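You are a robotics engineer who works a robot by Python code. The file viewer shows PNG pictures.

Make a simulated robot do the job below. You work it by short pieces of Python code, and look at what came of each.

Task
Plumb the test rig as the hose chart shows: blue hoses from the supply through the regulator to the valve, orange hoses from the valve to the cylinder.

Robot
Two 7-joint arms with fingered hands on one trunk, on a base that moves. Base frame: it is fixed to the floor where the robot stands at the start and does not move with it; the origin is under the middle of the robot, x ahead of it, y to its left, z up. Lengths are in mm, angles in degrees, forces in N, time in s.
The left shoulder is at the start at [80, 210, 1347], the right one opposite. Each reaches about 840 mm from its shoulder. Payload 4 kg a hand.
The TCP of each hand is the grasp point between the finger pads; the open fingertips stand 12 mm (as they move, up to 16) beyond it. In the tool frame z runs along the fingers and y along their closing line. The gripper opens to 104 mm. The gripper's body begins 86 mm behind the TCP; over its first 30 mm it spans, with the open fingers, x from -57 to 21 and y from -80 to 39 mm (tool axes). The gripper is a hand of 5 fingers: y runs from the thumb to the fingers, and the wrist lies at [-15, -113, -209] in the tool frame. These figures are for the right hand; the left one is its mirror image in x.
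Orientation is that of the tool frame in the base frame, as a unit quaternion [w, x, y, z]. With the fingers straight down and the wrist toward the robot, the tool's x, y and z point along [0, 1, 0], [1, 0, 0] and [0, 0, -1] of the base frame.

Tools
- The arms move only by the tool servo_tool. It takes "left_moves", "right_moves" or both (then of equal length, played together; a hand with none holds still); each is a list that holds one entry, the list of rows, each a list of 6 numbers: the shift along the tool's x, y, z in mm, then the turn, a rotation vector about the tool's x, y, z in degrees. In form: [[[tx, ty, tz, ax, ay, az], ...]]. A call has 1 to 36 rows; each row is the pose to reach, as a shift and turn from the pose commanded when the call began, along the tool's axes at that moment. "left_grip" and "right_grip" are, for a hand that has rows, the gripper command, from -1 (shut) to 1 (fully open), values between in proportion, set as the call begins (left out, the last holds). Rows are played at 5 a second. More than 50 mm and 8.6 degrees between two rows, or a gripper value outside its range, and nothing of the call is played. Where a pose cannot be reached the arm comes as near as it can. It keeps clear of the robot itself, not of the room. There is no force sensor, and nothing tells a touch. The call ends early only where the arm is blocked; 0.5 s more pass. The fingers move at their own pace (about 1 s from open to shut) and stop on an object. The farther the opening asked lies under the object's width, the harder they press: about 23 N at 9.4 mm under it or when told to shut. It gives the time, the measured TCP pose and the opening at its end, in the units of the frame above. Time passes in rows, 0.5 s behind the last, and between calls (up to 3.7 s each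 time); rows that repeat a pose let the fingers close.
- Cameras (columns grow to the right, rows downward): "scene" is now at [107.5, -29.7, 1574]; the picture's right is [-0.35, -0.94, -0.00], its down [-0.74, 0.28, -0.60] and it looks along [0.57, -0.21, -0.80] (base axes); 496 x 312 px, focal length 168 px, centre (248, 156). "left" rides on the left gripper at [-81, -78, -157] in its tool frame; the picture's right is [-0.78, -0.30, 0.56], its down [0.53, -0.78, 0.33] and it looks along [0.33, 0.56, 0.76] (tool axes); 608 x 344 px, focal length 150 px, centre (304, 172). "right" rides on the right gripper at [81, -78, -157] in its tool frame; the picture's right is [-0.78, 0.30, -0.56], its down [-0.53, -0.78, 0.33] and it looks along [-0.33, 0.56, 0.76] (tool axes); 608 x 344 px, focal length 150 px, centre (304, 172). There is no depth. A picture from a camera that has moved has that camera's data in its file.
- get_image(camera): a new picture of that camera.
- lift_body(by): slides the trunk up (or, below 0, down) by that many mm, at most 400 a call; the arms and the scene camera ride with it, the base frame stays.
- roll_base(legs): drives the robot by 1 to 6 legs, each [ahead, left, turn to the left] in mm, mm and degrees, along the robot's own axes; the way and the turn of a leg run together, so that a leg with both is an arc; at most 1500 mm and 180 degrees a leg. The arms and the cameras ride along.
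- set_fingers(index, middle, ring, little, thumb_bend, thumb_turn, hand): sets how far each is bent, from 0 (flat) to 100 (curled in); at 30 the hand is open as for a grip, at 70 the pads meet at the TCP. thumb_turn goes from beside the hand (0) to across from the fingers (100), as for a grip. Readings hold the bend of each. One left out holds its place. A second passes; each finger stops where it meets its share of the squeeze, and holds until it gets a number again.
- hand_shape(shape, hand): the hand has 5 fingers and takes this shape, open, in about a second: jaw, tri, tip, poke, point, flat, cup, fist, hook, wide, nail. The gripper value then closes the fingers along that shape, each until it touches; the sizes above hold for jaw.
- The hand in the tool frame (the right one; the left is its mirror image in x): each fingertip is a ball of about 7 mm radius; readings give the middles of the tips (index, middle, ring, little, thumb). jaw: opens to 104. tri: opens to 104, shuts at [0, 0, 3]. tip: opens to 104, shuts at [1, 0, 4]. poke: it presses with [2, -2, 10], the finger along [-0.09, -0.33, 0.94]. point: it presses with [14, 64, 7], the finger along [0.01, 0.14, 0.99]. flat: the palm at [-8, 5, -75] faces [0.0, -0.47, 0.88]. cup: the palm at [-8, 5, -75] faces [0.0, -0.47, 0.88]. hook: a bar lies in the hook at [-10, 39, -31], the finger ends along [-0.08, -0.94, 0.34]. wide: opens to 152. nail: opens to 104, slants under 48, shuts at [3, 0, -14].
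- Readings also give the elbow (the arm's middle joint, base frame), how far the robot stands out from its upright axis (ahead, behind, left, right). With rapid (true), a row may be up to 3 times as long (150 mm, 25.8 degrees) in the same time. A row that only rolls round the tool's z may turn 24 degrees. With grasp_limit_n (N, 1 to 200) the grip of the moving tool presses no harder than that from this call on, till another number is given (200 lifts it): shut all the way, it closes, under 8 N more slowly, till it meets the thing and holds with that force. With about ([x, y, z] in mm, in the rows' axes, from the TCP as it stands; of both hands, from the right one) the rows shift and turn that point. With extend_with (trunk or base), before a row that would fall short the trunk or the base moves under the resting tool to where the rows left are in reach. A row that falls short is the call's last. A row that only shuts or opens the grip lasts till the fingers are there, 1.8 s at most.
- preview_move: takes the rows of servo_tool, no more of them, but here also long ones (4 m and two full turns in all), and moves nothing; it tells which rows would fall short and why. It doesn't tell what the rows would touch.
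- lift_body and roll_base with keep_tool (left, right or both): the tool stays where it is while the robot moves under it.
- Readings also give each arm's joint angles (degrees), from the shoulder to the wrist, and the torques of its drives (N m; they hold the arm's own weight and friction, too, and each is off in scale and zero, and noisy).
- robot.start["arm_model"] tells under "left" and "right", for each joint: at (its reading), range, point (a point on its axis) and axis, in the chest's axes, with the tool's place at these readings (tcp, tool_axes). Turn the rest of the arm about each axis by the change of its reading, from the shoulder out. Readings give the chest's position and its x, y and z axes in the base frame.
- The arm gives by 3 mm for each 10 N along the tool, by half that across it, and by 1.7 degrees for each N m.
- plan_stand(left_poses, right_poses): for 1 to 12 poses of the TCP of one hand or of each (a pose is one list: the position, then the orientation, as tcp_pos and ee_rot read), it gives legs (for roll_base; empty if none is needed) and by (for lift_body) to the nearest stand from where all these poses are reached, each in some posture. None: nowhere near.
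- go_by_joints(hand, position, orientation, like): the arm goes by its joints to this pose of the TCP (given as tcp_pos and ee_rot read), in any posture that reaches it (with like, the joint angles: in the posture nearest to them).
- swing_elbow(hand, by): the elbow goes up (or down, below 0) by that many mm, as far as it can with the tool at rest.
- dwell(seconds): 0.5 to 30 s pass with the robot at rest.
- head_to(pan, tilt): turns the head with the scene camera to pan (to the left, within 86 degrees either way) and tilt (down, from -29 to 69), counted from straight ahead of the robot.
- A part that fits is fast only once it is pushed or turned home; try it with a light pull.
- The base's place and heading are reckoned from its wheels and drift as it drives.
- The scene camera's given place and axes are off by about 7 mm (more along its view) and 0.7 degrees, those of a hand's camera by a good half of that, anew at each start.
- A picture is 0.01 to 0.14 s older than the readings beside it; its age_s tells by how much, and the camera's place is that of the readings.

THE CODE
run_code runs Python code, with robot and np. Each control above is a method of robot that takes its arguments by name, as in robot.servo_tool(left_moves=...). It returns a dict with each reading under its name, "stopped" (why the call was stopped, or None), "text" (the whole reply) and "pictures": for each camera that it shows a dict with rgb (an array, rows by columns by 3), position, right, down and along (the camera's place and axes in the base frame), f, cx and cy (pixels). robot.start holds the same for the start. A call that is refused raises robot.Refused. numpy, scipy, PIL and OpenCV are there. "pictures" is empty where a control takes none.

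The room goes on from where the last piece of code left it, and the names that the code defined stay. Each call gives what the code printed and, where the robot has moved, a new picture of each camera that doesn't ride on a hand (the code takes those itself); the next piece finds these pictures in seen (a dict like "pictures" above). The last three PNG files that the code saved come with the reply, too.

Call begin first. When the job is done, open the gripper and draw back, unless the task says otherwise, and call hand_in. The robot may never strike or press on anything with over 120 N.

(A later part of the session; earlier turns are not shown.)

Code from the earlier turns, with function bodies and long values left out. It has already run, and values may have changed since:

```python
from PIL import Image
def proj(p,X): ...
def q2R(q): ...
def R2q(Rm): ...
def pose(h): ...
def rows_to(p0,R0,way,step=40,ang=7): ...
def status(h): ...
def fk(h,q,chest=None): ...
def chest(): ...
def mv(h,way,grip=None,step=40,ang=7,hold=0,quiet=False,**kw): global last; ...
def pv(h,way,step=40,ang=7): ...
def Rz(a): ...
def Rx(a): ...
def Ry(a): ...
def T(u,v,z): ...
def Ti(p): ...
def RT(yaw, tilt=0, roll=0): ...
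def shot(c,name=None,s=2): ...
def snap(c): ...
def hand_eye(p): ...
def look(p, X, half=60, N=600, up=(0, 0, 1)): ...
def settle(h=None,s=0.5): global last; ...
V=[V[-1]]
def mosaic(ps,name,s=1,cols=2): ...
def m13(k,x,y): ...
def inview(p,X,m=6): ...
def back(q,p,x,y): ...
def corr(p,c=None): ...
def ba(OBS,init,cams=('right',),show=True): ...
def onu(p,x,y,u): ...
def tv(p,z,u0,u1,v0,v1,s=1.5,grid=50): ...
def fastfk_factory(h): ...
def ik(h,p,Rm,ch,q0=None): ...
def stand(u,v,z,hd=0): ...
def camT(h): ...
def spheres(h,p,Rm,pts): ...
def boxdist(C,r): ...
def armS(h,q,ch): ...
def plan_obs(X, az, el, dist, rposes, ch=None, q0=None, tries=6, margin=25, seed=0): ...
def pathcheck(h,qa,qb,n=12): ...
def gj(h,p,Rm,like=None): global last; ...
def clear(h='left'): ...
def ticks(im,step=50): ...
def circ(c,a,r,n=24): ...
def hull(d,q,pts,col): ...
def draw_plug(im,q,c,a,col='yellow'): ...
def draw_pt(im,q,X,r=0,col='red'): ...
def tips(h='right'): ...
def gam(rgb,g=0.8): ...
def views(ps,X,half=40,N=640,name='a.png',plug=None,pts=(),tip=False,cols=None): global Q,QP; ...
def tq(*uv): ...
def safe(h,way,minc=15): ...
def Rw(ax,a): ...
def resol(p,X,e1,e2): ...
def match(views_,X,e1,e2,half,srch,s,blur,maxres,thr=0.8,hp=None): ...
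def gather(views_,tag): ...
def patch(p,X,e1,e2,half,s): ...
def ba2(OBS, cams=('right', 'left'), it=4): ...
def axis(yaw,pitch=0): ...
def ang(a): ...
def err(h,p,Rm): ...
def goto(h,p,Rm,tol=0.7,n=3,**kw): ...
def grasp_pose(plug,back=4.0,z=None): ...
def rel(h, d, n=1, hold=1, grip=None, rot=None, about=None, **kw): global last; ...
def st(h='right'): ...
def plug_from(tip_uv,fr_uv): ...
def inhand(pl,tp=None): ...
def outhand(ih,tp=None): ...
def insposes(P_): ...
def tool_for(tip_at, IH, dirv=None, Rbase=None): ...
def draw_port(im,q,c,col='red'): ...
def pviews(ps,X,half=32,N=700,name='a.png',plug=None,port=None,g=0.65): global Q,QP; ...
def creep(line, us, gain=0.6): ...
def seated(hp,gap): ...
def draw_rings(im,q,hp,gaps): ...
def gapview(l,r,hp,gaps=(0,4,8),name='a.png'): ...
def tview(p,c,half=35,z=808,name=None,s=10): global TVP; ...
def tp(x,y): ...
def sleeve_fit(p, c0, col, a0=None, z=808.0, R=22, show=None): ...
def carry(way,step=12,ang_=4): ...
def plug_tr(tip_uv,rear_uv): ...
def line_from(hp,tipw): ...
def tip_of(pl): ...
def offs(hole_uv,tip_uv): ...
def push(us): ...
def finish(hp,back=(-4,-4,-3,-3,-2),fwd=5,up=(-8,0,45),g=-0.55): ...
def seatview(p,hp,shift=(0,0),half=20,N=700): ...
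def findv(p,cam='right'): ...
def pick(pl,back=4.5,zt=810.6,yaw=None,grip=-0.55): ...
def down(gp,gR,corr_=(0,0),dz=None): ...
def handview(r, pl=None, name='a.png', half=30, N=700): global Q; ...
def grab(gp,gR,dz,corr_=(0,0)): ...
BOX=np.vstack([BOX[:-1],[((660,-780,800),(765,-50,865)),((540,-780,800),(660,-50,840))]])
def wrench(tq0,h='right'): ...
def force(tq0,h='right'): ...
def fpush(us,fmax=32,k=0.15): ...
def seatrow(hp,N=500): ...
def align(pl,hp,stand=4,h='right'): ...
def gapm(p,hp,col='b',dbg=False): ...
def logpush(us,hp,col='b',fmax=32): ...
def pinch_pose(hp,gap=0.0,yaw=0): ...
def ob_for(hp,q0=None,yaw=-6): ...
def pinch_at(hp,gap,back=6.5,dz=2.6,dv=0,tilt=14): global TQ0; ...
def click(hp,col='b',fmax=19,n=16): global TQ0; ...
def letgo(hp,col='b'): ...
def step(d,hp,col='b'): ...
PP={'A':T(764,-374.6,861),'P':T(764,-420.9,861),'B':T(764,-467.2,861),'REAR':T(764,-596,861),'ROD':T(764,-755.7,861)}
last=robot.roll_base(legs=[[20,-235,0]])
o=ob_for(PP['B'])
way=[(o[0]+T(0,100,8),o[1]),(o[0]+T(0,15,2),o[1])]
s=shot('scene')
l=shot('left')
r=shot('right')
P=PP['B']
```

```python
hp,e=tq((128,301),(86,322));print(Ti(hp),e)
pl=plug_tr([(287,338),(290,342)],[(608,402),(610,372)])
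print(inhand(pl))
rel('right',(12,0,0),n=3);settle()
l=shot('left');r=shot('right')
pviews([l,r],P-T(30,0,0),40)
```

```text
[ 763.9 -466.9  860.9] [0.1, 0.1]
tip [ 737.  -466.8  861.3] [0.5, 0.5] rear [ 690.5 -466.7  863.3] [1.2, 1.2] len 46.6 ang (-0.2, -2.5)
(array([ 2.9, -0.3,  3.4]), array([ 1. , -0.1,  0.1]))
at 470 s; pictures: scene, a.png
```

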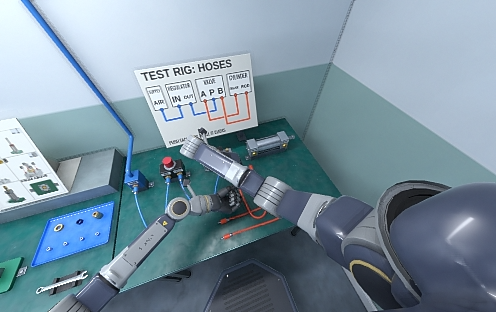

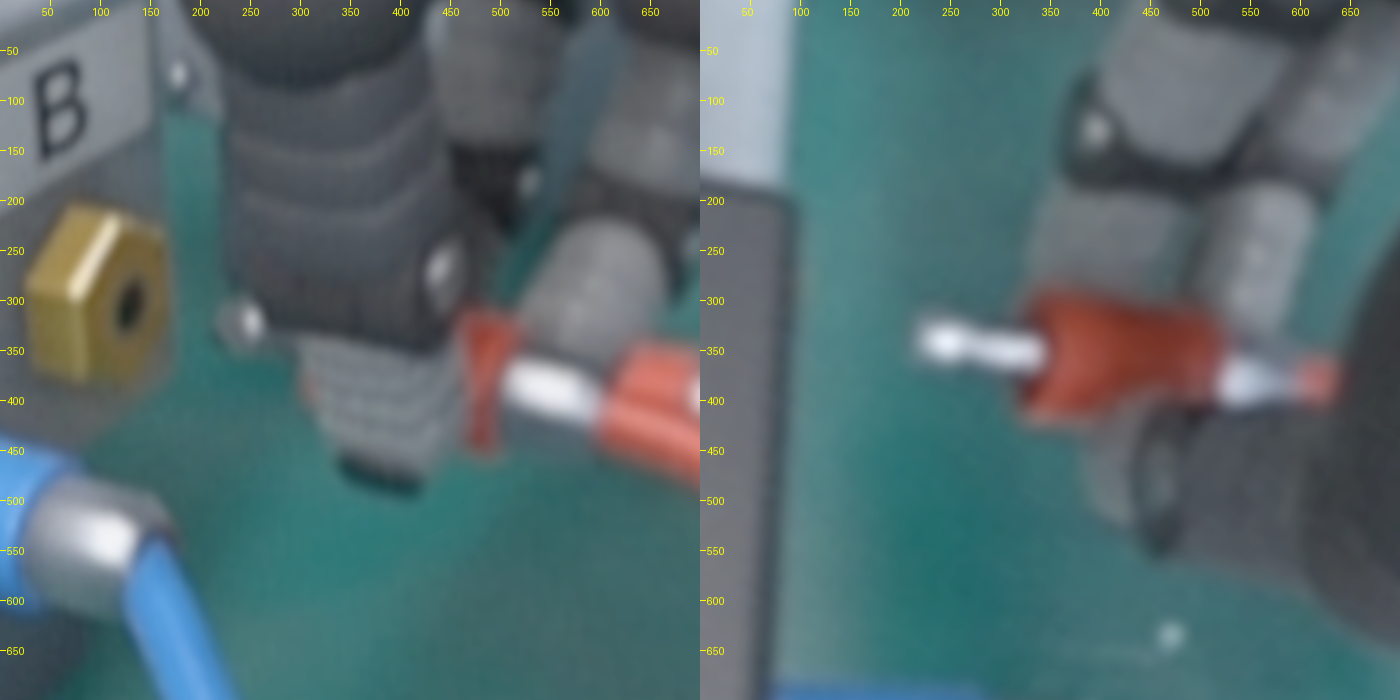

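```python
print(proj(Q[0],hp))
pl=plug_tr([(224,323),(216,338)],[(600,413),(602,380)])
print(inhand(pl))
align(pl,hp,4.5);st()
l=shot('left');r=shot('right')
pviews([l,r],P-T(22,0,0),34,port=hp)
```

```text
[128.9 298.7]
tip [ 750.  -466.3  861.2] [0.2, 0.2] rear [ 702.8 -466.6  861.8] [0.9, 0.9] len 47.2 ang (0.3, -0.8)
(array([ 3.3, -0.4,  4.7]), array([ 1. , -0.1,  0.1]))
rot [-0.  -0.8 -0.3] off [13.8 -0.6 -0.3]
right t 472.1 [ 729.1 -466.7  865.2] x-axis (-7.0, 5.6) open 7.5 tips [[8.3, 11.0, 4.3], [-8.0, 11.0, 3.2], [0.1, -12.3, 3.8]] tq [0.16, 11.12, 0.57, 4.65, -0.67, -0.41, 0.03]
at 472 s; pictures: scene, a.png
```

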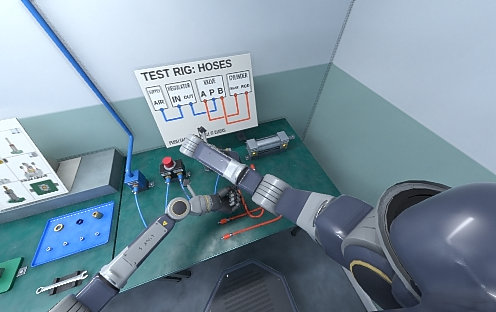

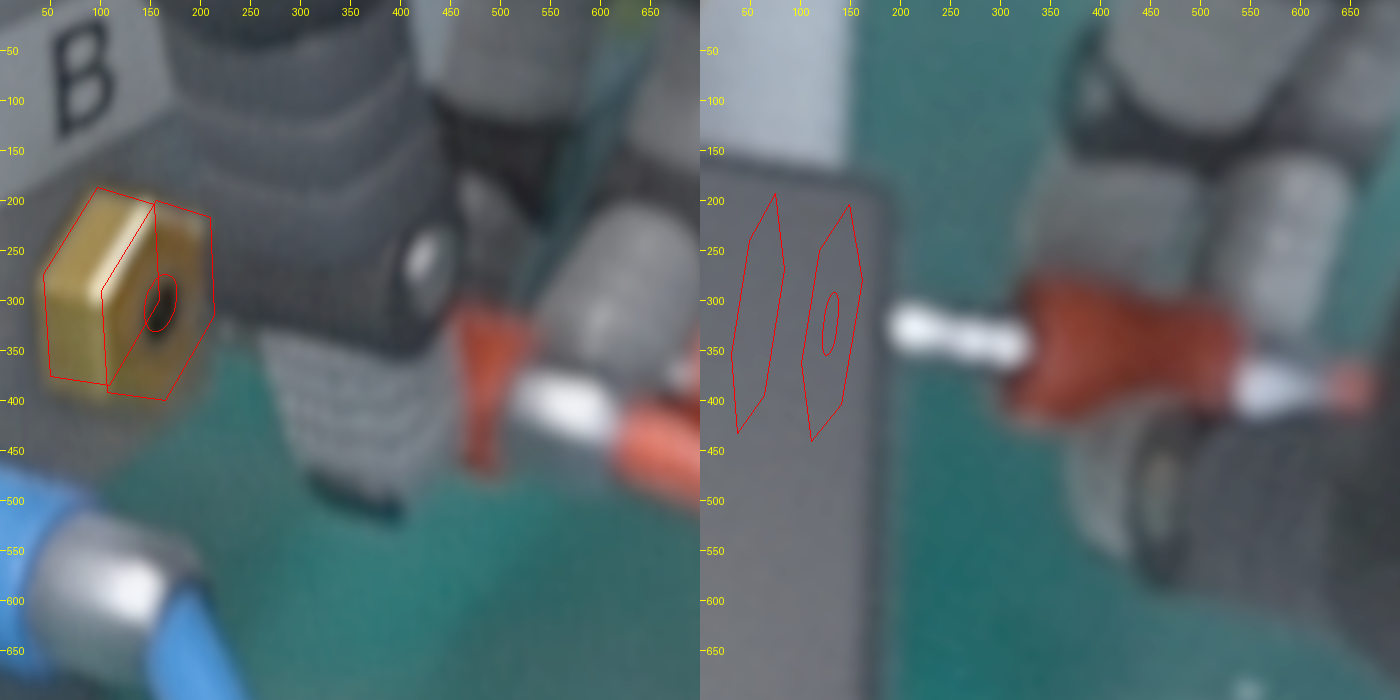

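```python
pviews([l,r],hp-T(5,0,0),14,g=0.5)
M=Image.open('a.png');ims=[M.crop((700*i,0,700*i+700,700)) for i in range(2)]
t,Rm=pose('right');plh=(t+Rm@np.array([3.3,-0.4,4.7]),axis(0))
for im,q in zip(ims,Q): draw_pt(im,q,tip_of(plh));draw_pt(im,q,hp)
mosaic(ims,'a.png');print(Ti(tip_of(plh)))
```

```text
[ 758.4 -466.8  860.8]
at 472 s; pictures: a.png
```

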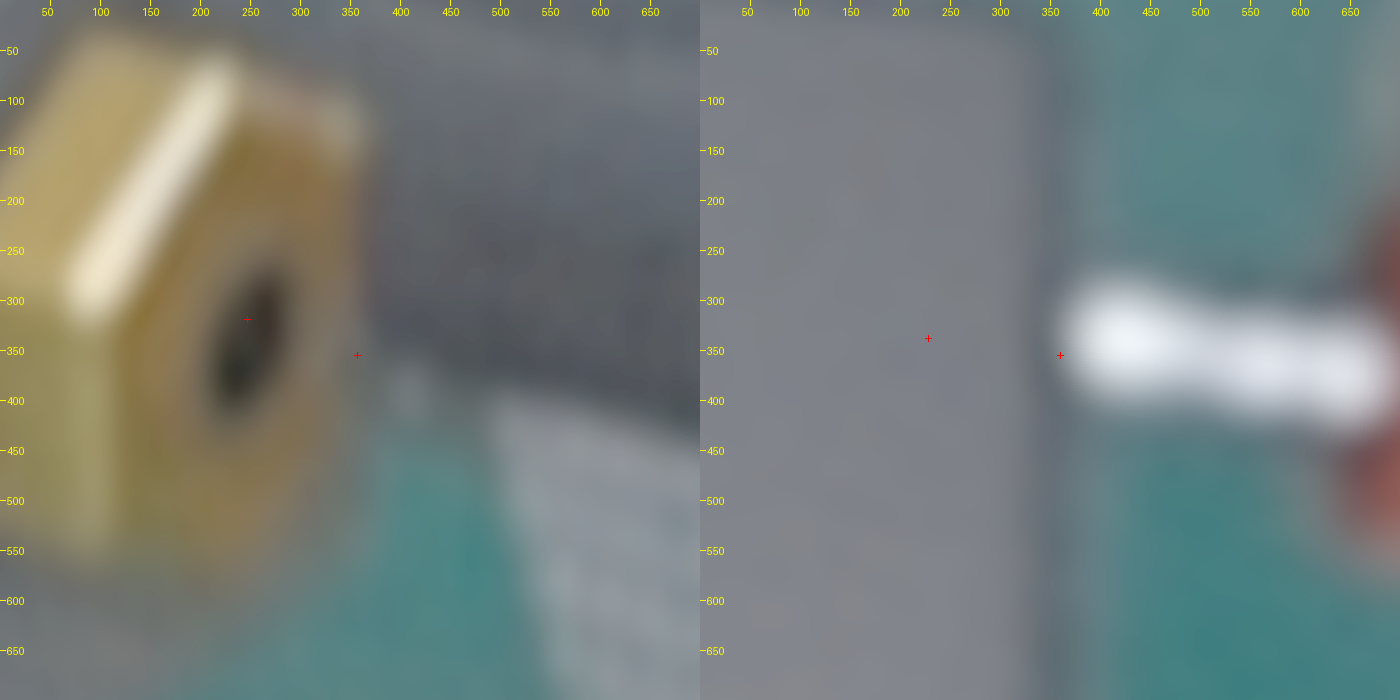

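```python
push([(1,0.3,-0.9)])
TQ0=np.array(last['right_joint torques'])+np.array([0,.3,0,0,0,0,0])
fpush([3,2.5,2.5],fmax=5)
l=shot('left');r=shot('right')
pviews([l,r],P-T(20,0,0),32,port=hp)
```

```text
[ 730.2 -466.8  864.3] 7.5 [-0.  11.5  0.6  4.4 -0.6 -0.4 -0. ]
  3 [ 733.4 -467.9  863.4] 7.5 F [0.  0.1 0.3]
  2.5 [ 734.7 -468.1  863.6] 7.5 F [ 0.8 -0.2 -0.3]
  2.5 [ 737.8 -467.9  863.7] 7.6 F [ 2.  -1.3 -0.4]
at 474 s; pictures: scene, a.png
```

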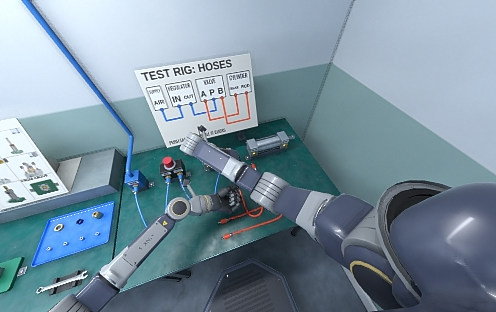

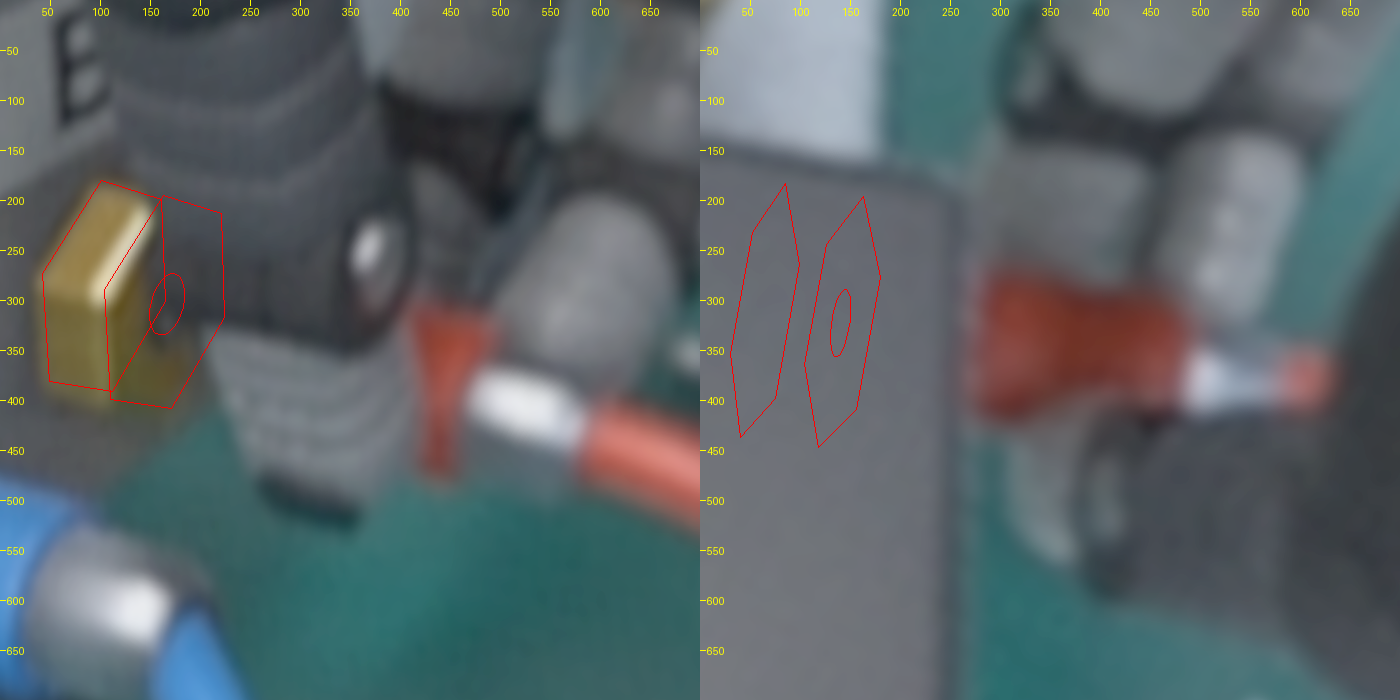

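```python
fpush([2.5,2,2,2,1.5,1.5],fmax=9.5)
l=shot('left');r=shot('right')
pviews([l,r],P-T(20,0,0),32,port=hp)
```

```text
2.5 [ 738.6 -467.2  862.9] 7.0 F [ 5.  -0.2 -0.9]
  2 [ 741.6 -468.   864.2] 7.1 F [ 4.6 -0.4  0.6]
  2 [ 742.1 -468.2  863.9] 7.1 F [ 8.2 -1.4 -1.8]
  2 [ 742.3 -468.   864.2] 6.7 F [11.6  0.3 -2.2]
force limit
at 477 s; pictures: scene, a.png
```

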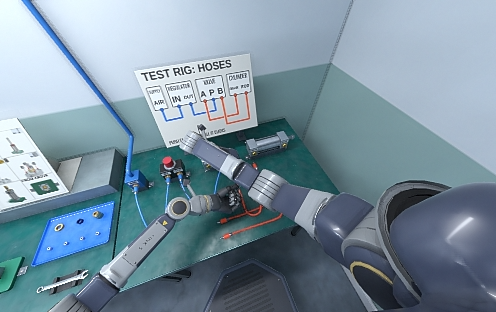

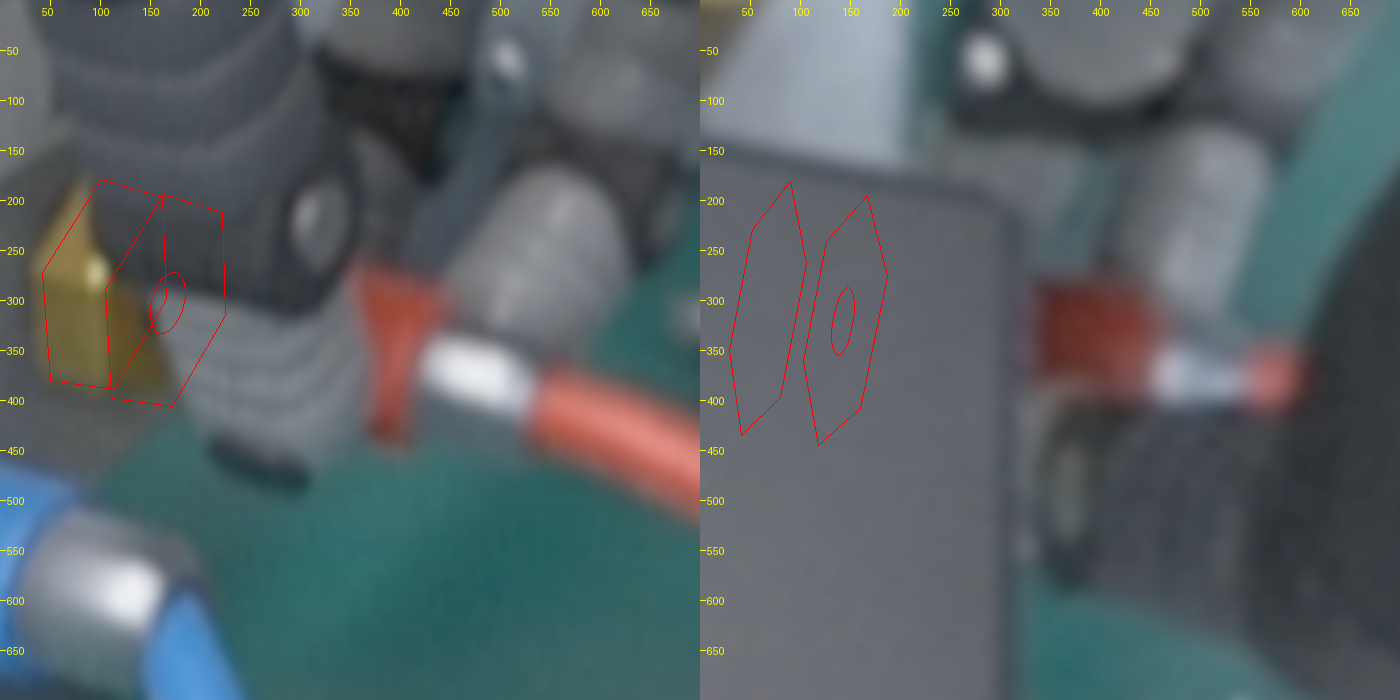

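```python
f,e1=tq((535,402),(548,376));g,e2=tq((418,362),(452,360));print(Ti(f),e1,Ti(g),e2, 'gap',Ti(hp-f)[0]-33,Ti(hp-g)[0]-22)
F=force(TQ0);fpush([-(F[0]-1)/1.7])
l=shot('left');r=shot('right')
pviews([l,r],P-T(20,0,0),32,port=hp)
```

```text
[ 724.4 -466.8  861.8] [0.7, 0.7] [ 735.5 -466.1  863.2] [0.9, 0.9] gap 6.482451692807572 6.396511122525705
  -6.249139644902119 [ 741.2 -466.9  863.7] 6.3 F [ 4.  -1.2  0.3]
at 477 s; pictures: scene, a.png
```

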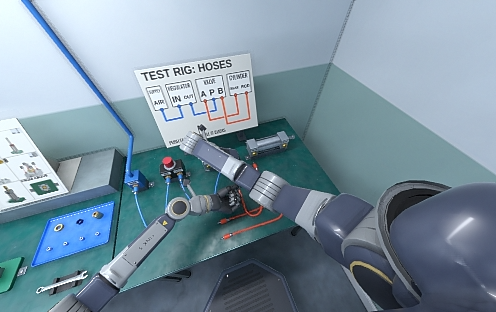

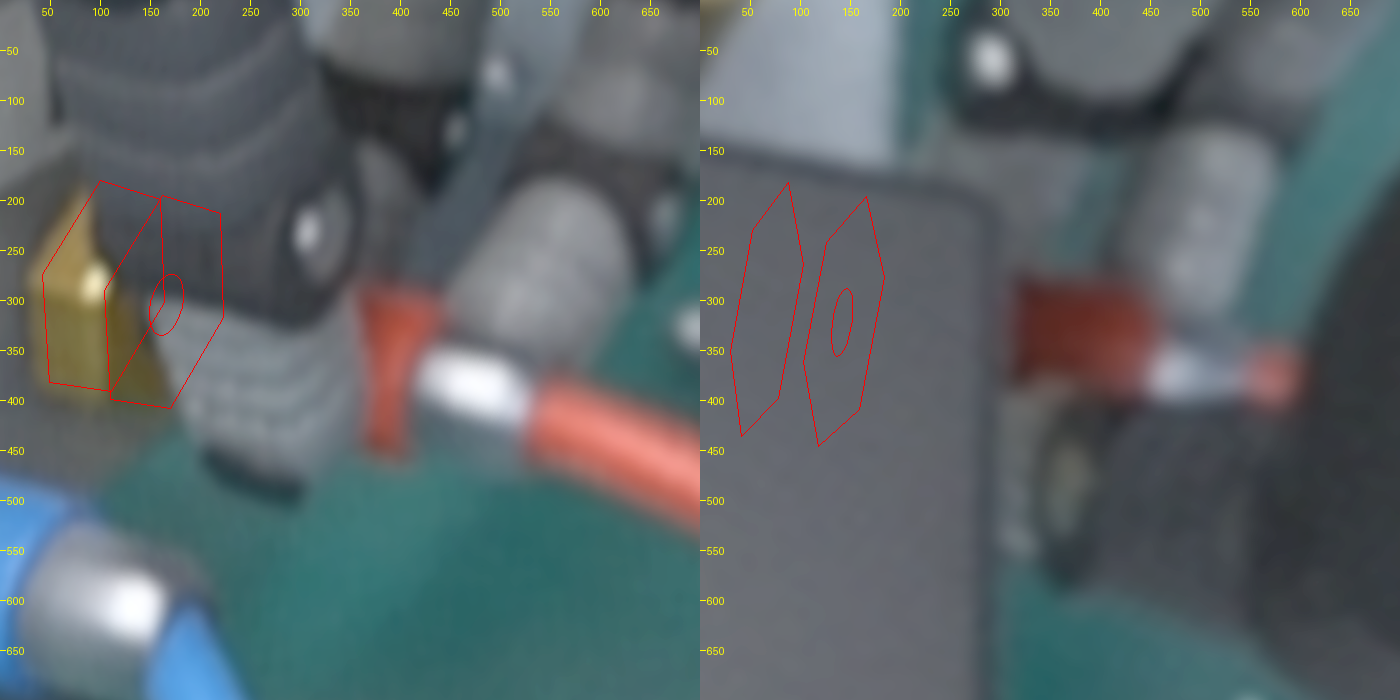

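```python
rel('right',(0.5,0,-1.8),hold=0);print(Ti(pose('right')[0]),force(TQ0),last['right_opening'])
fpush([1.5,1.5,1.5,1.5],fmax=8)
l=shot('left');r=shot('right')
pviews([l,r],P-T(20,0,0),32,port=hp)
```

```text
[ 741.1 -466.6  863.4] [ 3.9 -0.4 -1.7] 6.3
  1.5 [ 741.2 -466.5  863.3] 6.4 F [ 6.6 -0.8 -1.8]
  1.5 [ 741.4 -465.7  863.9] 6.7 F [ 8.6  0.3 -2.6]
force limit
at 479 s; pictures: scene, a.png
```

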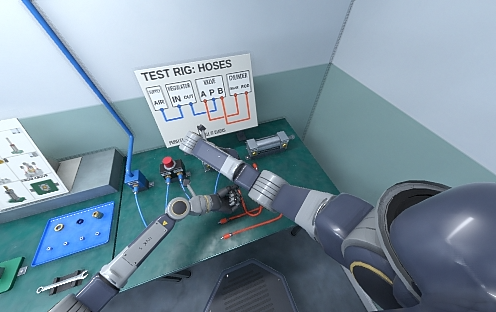

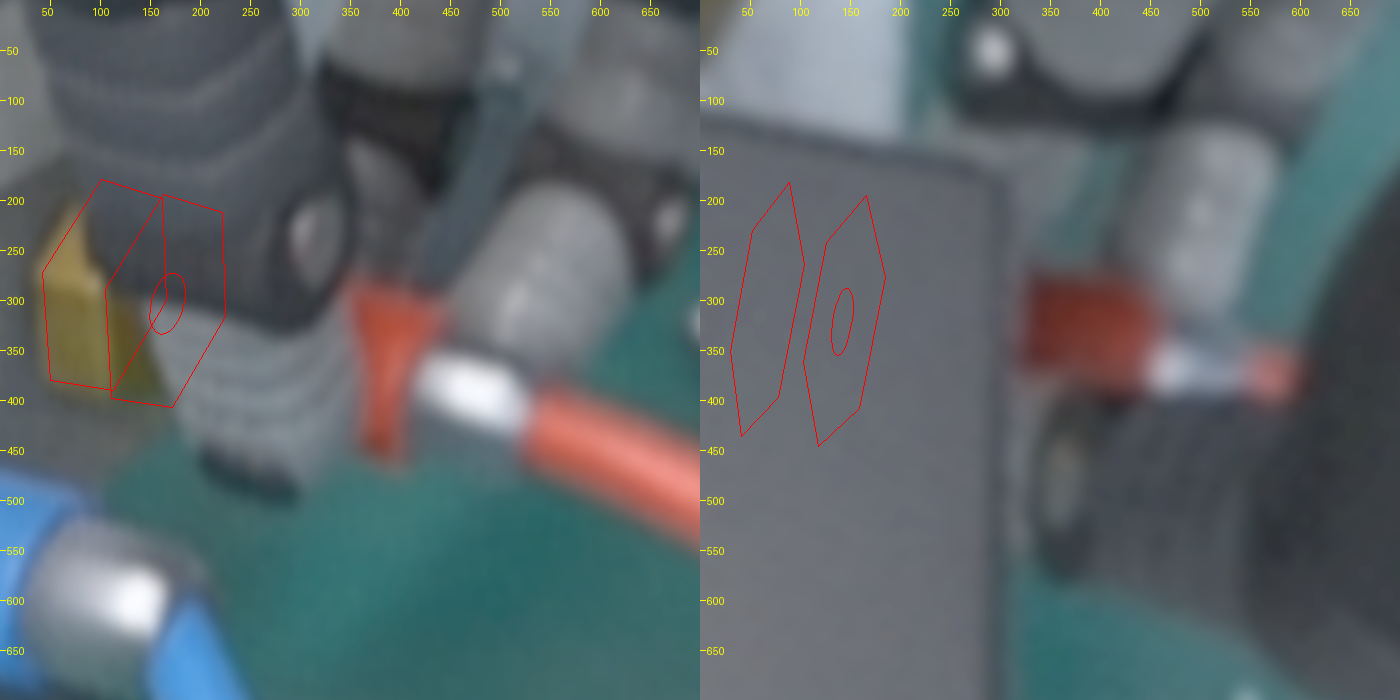

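```python
hp2=hp-T(0,0,0.7)
pviews([l,r],P-T(26,0,0),28,plug=(hp2-T(6.3+11,0,0),axis(0)),port=hp2)
mosaic([l,r],'b.png',2,1)
```

```text
at 479 s; pictures: a.png, b.png
```

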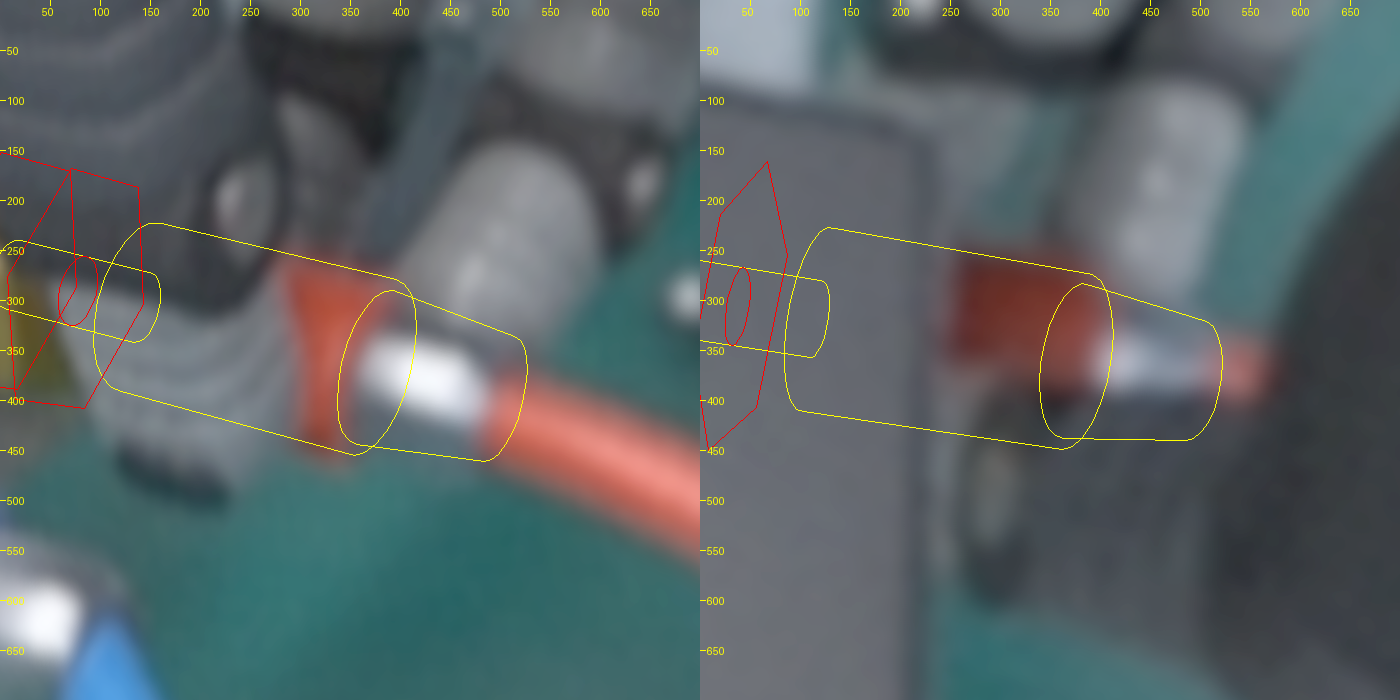

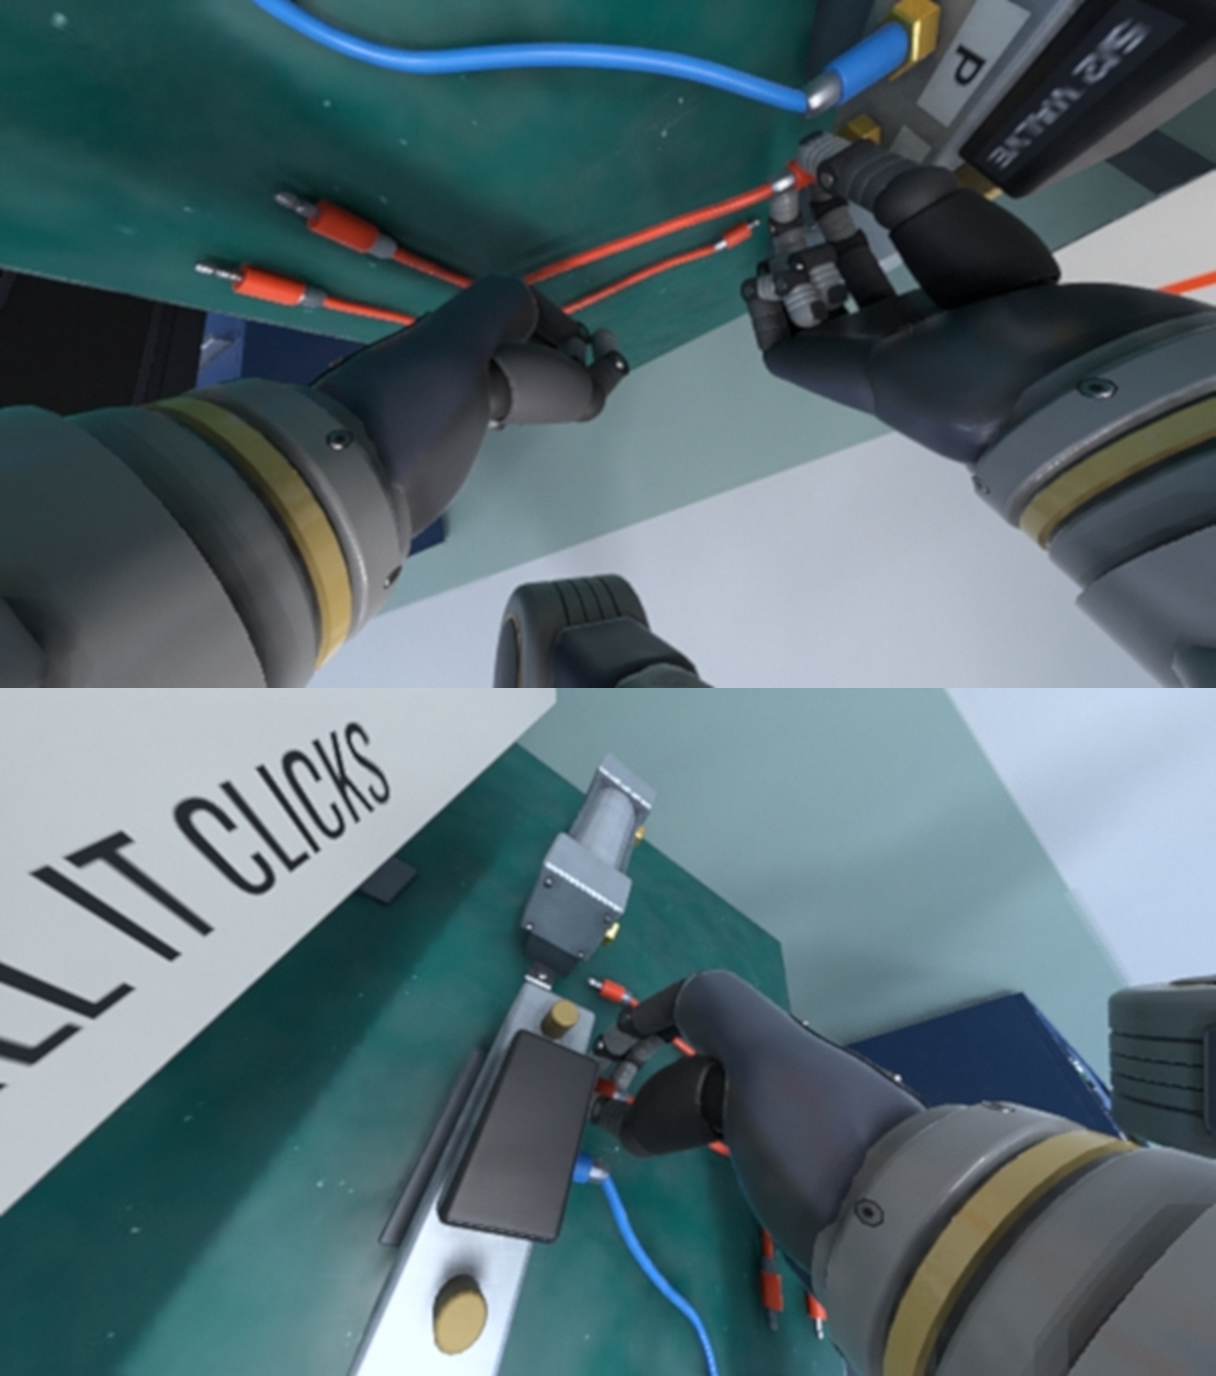

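```python
st()
def wig(ds):
    for d in ds:
        rel('right',d,hold=0);print(d,Ti(pose('right')[0]),force(TQ0),last['right_opening'])
wig([(0,1.5,0.5),(0.7,1.0,0.5),(0,-1.5,0),(0,-2,0),(0.5,-1,0)])
l=shot('left');r=shot('right')
pviews([l,r],P-T(26,0,0),28,plug=(hp2-T(6.3+11,0,0),axis(0)),port=hp2)
```

```text
right t 478.8 [ 741.4 -465.7  863.9] x-axis (-7.4, 5.5) open 6.7 tips [[11.4, 10.0, 4.4], [-8.4, 10.6, 3.4], [0.8, -12.5, 2.9]] tq [0.63, 13.66, 0.47, 4.99, -1.28, 1.51, 0.31]
(0, 1.5, 0.5) [ 740.9 -466.9  863.5] [ 9.2  1.6 -3.1] 6.7
(0.7, 1.0, 0.5) [ 742.2 -464.8  864.1] [ 7.3  0.7 -1.5] 6.7
(0, -1.5, 0) [ 742.3 -465.1  864.6] [ 6.9 -1.6 -0.5] 6.4
(0, -2, 0) [ 742.8 -466.9  864.6] [ 7.5 -3.6 -0.9] 6.4
(0.5, -1, 0) [ 743.1 -467.5  864.4] [ 8.2 -4.6 -2. ] 6.4
at 481 s; pictures: scene, a.png
```

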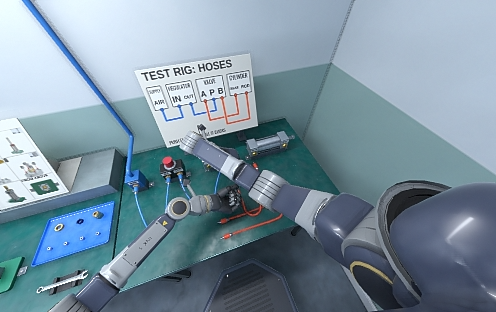

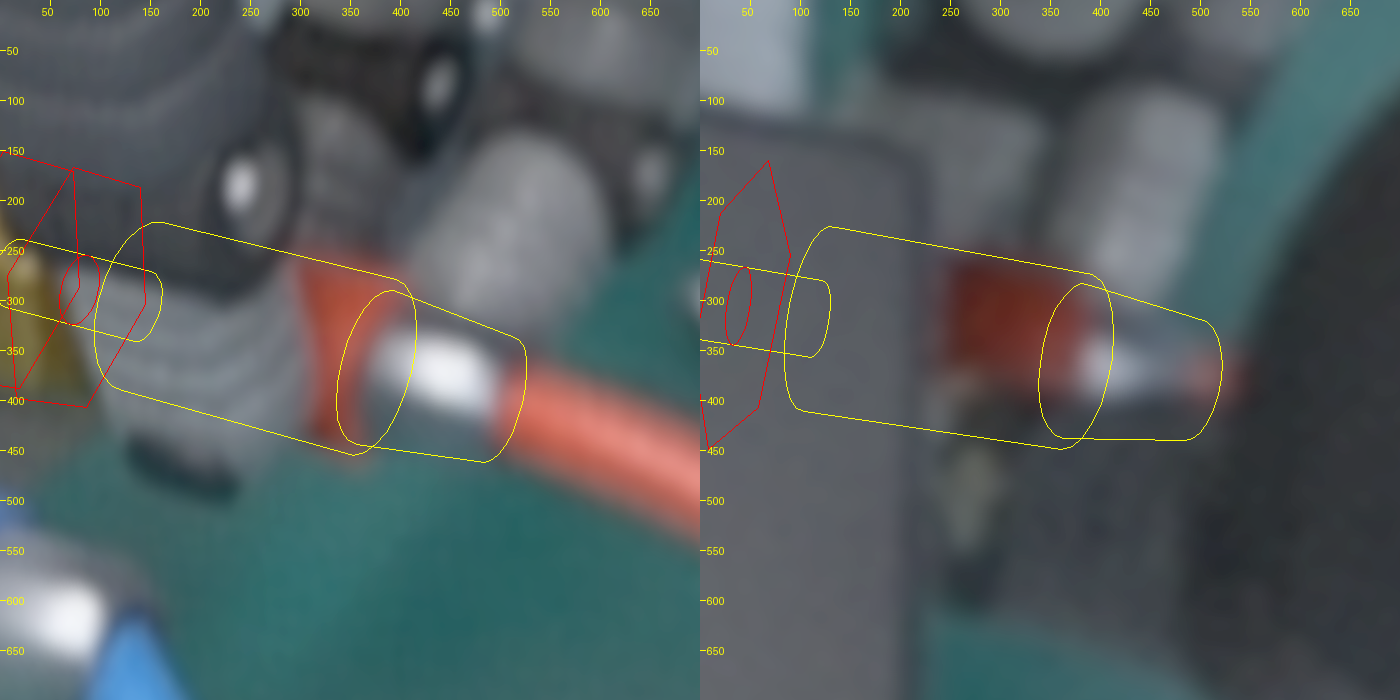

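```python
l_prev=[p for p in V if p['cam']=='left'][-3:]
wig([(0.5,2.5,0.3),(0.7,1.5,0),(0.7,1,0),(0.5,-1.5,0)])
l=shot('left');r=shot('right')
def same(p,ref):
    q=dict(ref);q['rgb']=p['rgb'];return q
pviews([same(l_prev[1],l_prev[1]),same(l,l_prev[1])],P-T(18,0,0),32,port=hp2)
```

```text
(0.5, 2.5, 0.3) [ 743.3 -466.7  864.5] [ 7.9 -1.8 -1.5] 6.4
(0.7, 1.5, 0) [ 743.  -466.2  865.3] [ 8.   0.1 -1.6] 6.6
(0.7, 1, 0) [ 743.3 -466.   865.5] [10.   1.5 -1.8] 6.6
(0.5, -1.5, 0) [ 743.4 -466.1  865.5] [ 9.9  0.6 -1.3] 6.6
at 483 s; pictures: scene, a.png
```

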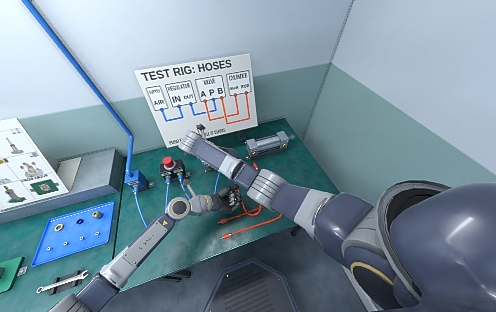

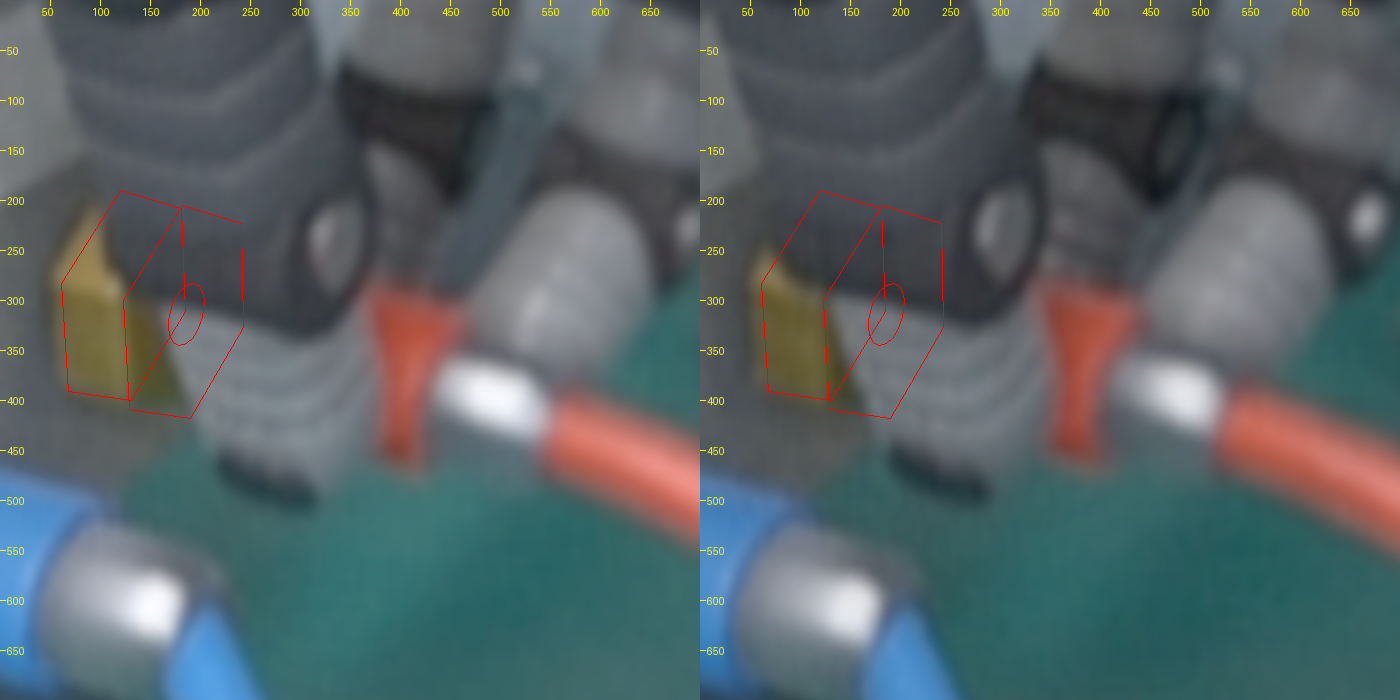

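```python
F=force(TQ0);fpush([-(F[0]-1)/1.7])
rel('right',(0,0,0),hold=2,grip=-0.6);st()
rel('right',(-4,0,30),n=3);rel('right',(-24,0,14),n=2);settle();st()
l=shot('left');r=shot('right')
gapview(l,r,hp2);print(gapm(r,hp2,'o'))
tv(corr(r),808,560,820,-700,-400,2.5).save('b.png')
```

```text
-5.241863030257079 [ 742.8 -466.1  865.4] 6.6 F [ 1.7 -0.4 -0.5]
right t 485.3 [ 742.6 -466.3  865.1] x-axis (-7.3, 5.7) open 19.0 tips [[9.0, 17.6, 4.6], [-8.7, 17.7, 4.3], [0.0, -17.6, 3.1]] tq [0.0, 11.42, 0.37, 4.56, -0.66, -0.37, 0.01]
right t 487.9 [ 716. -465.  909.] x-axis (-7.3, 5.7) open 19.0 tips [[9.0, 17.6, 4.6], [-8.7, 17.7, 4.3], [0.0, -17.6, 3.1]] tq [0.18, 11.09, -0.38, 4.57, -0.67, -0.19, 0.03]
3.98
at 488 s; pictures: scene, a.png, b.png
```

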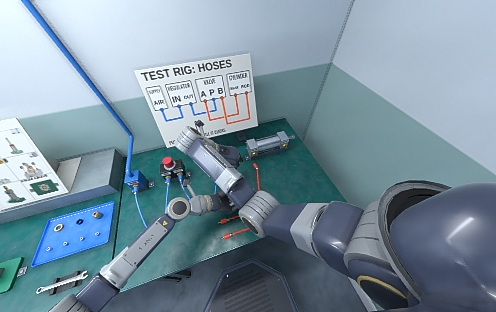

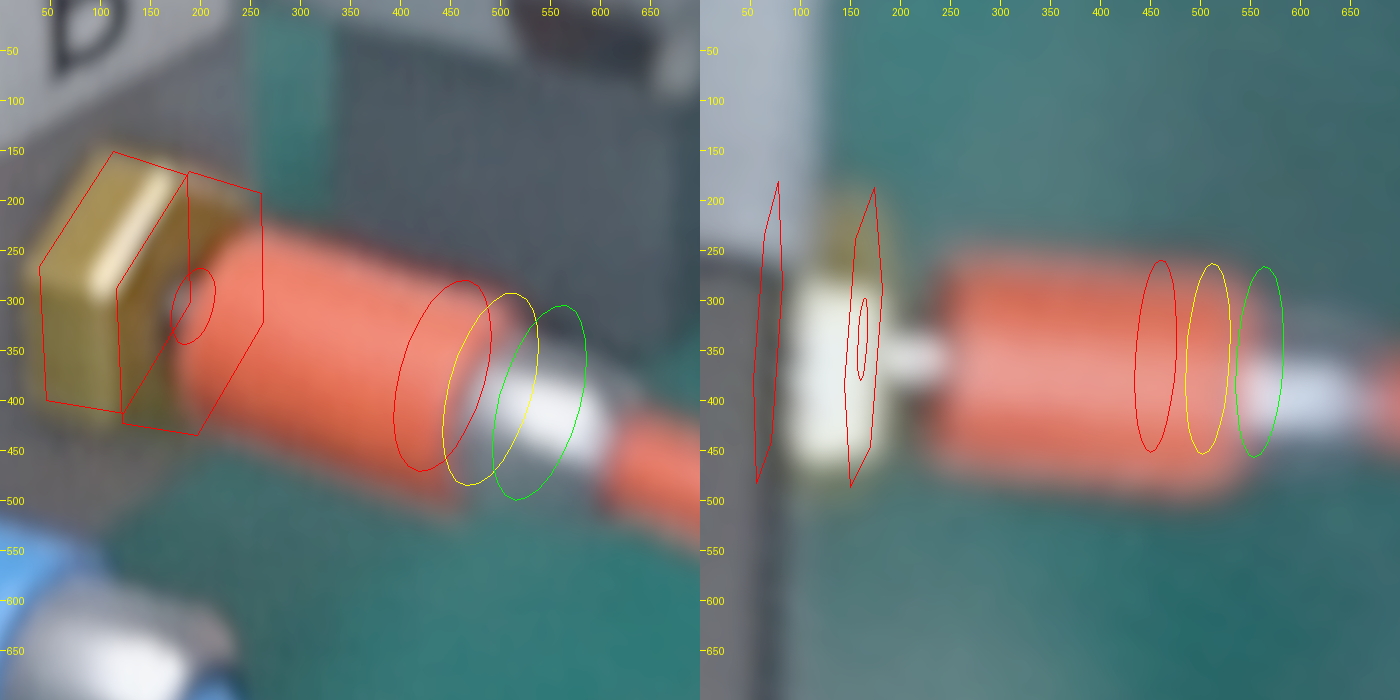

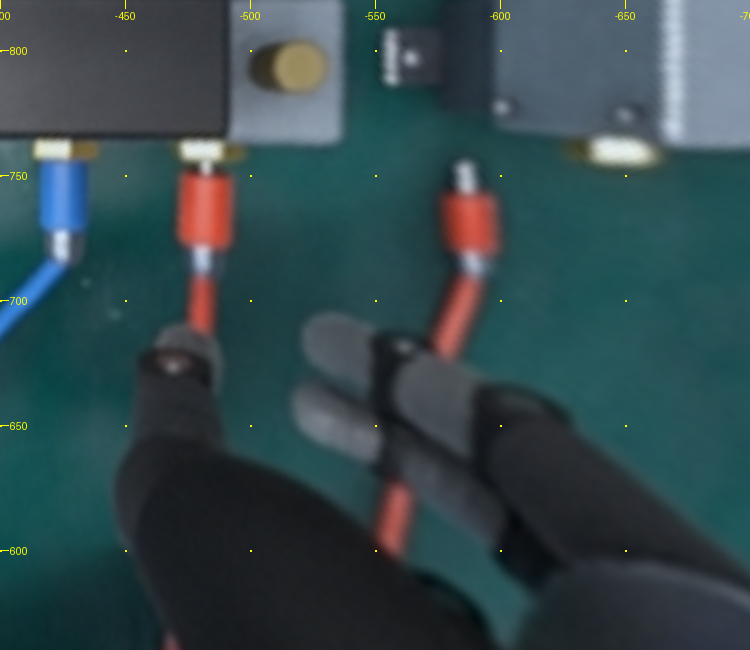

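```python
hpB=hp-T(0,-0.3,0.4)
rel('right',(-10,0,25),n=2)
last=robot.hand_shape(shape='tip',hand='right')
rel('right',(0,0,0),hold=2,grip=-0.58)
l,r=pinch_at(hpB,4.0,back=8.5);st()
```

```text
right at [ 729.5 -465.8  861.5] err [ 0.1  0.9 -1.6] [ 0.1 -0.1 -0. ] it 2 open 21.2
right t 497.8 [ 729.5 -465.8  861.5] x-axis (-0.0, 14.1) open 21.2 tips [[-0.5, 17.8, 4.4], [-8.7, -4.1, -47.0], [-0.5, -18.9, 2.9]] tq [0.08, 9.92, -0.67, 5.09, -0.81, -0.02, -0.01]
at 498 s; pictures: scene, a.png
```

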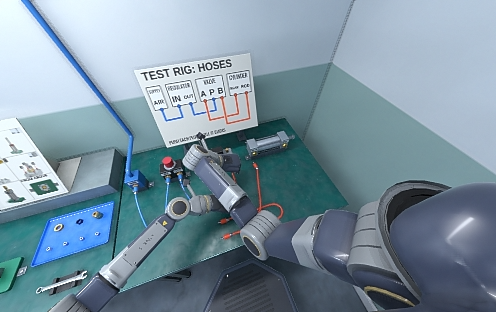

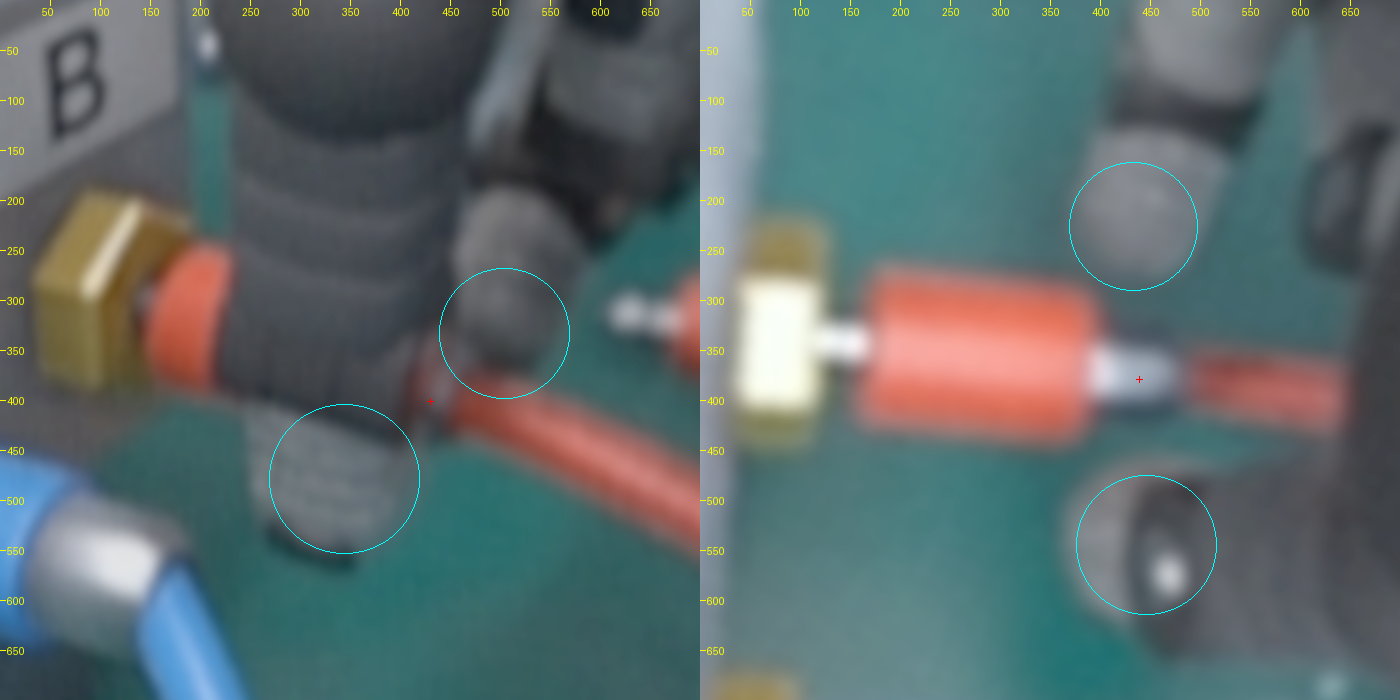

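```python
rel('right',(-1.5,-0.4,1.2));click(hpB,'o')
```

```text
right t 500.3 [ 727.8 -466.8  863.4] x-axis (-0.3, 14.2) open 4.7 tips [[1.0, 10.2, 4.8], [-9.4, -2.6, -55.1], [-1.6, -10.0, 2.5]] tq [-0.3, 9.42, -0.82, 5.06, -0.68, -0.08, -0.03]
[-0.4  0.4 -0.4]
  2 [ 729.3 -467.6  862.6] F [ 2.9 -1.  -1.1] gap 4.48
  2 [ 729.6 -467.2  862.3] F [ 5.2 -0.6 -2.1] gap 4.28
  1.5 [ 730.1 -466.8  864.5] F [ 8.  -0.9 -2.5] gap 4.26
  1.5 [ 730.7 -466.4  864.1] F [ 9.5  0.1 -1.6] gap 4.47
  1.5 [ 730.4 -467.6  862.9] F [11.3 -0.8 -2.8] gap 4.07
  1.5 [ 731.3 -466.8  864.2] F [12.6 -0.1 -1.9] gap 3.95
  1.5 [ 731.5 -466.7  864.1] F [13.7  0.  -2.8] gap 3.77
  1.5 [ 732.5 -468.3  863.3] F [16.4 -0.3 -2.5] gap 3.81
  1.5 [ 732.7 -468.2  863.4] F [17.9  0.2 -2. ] gap 3.66
  1.5 [ 733.5 -467.7  864.7] F [20.2  0.1 -2.6] gap 3.4
force limit
at 506 s; pictures: scene, b.png
```

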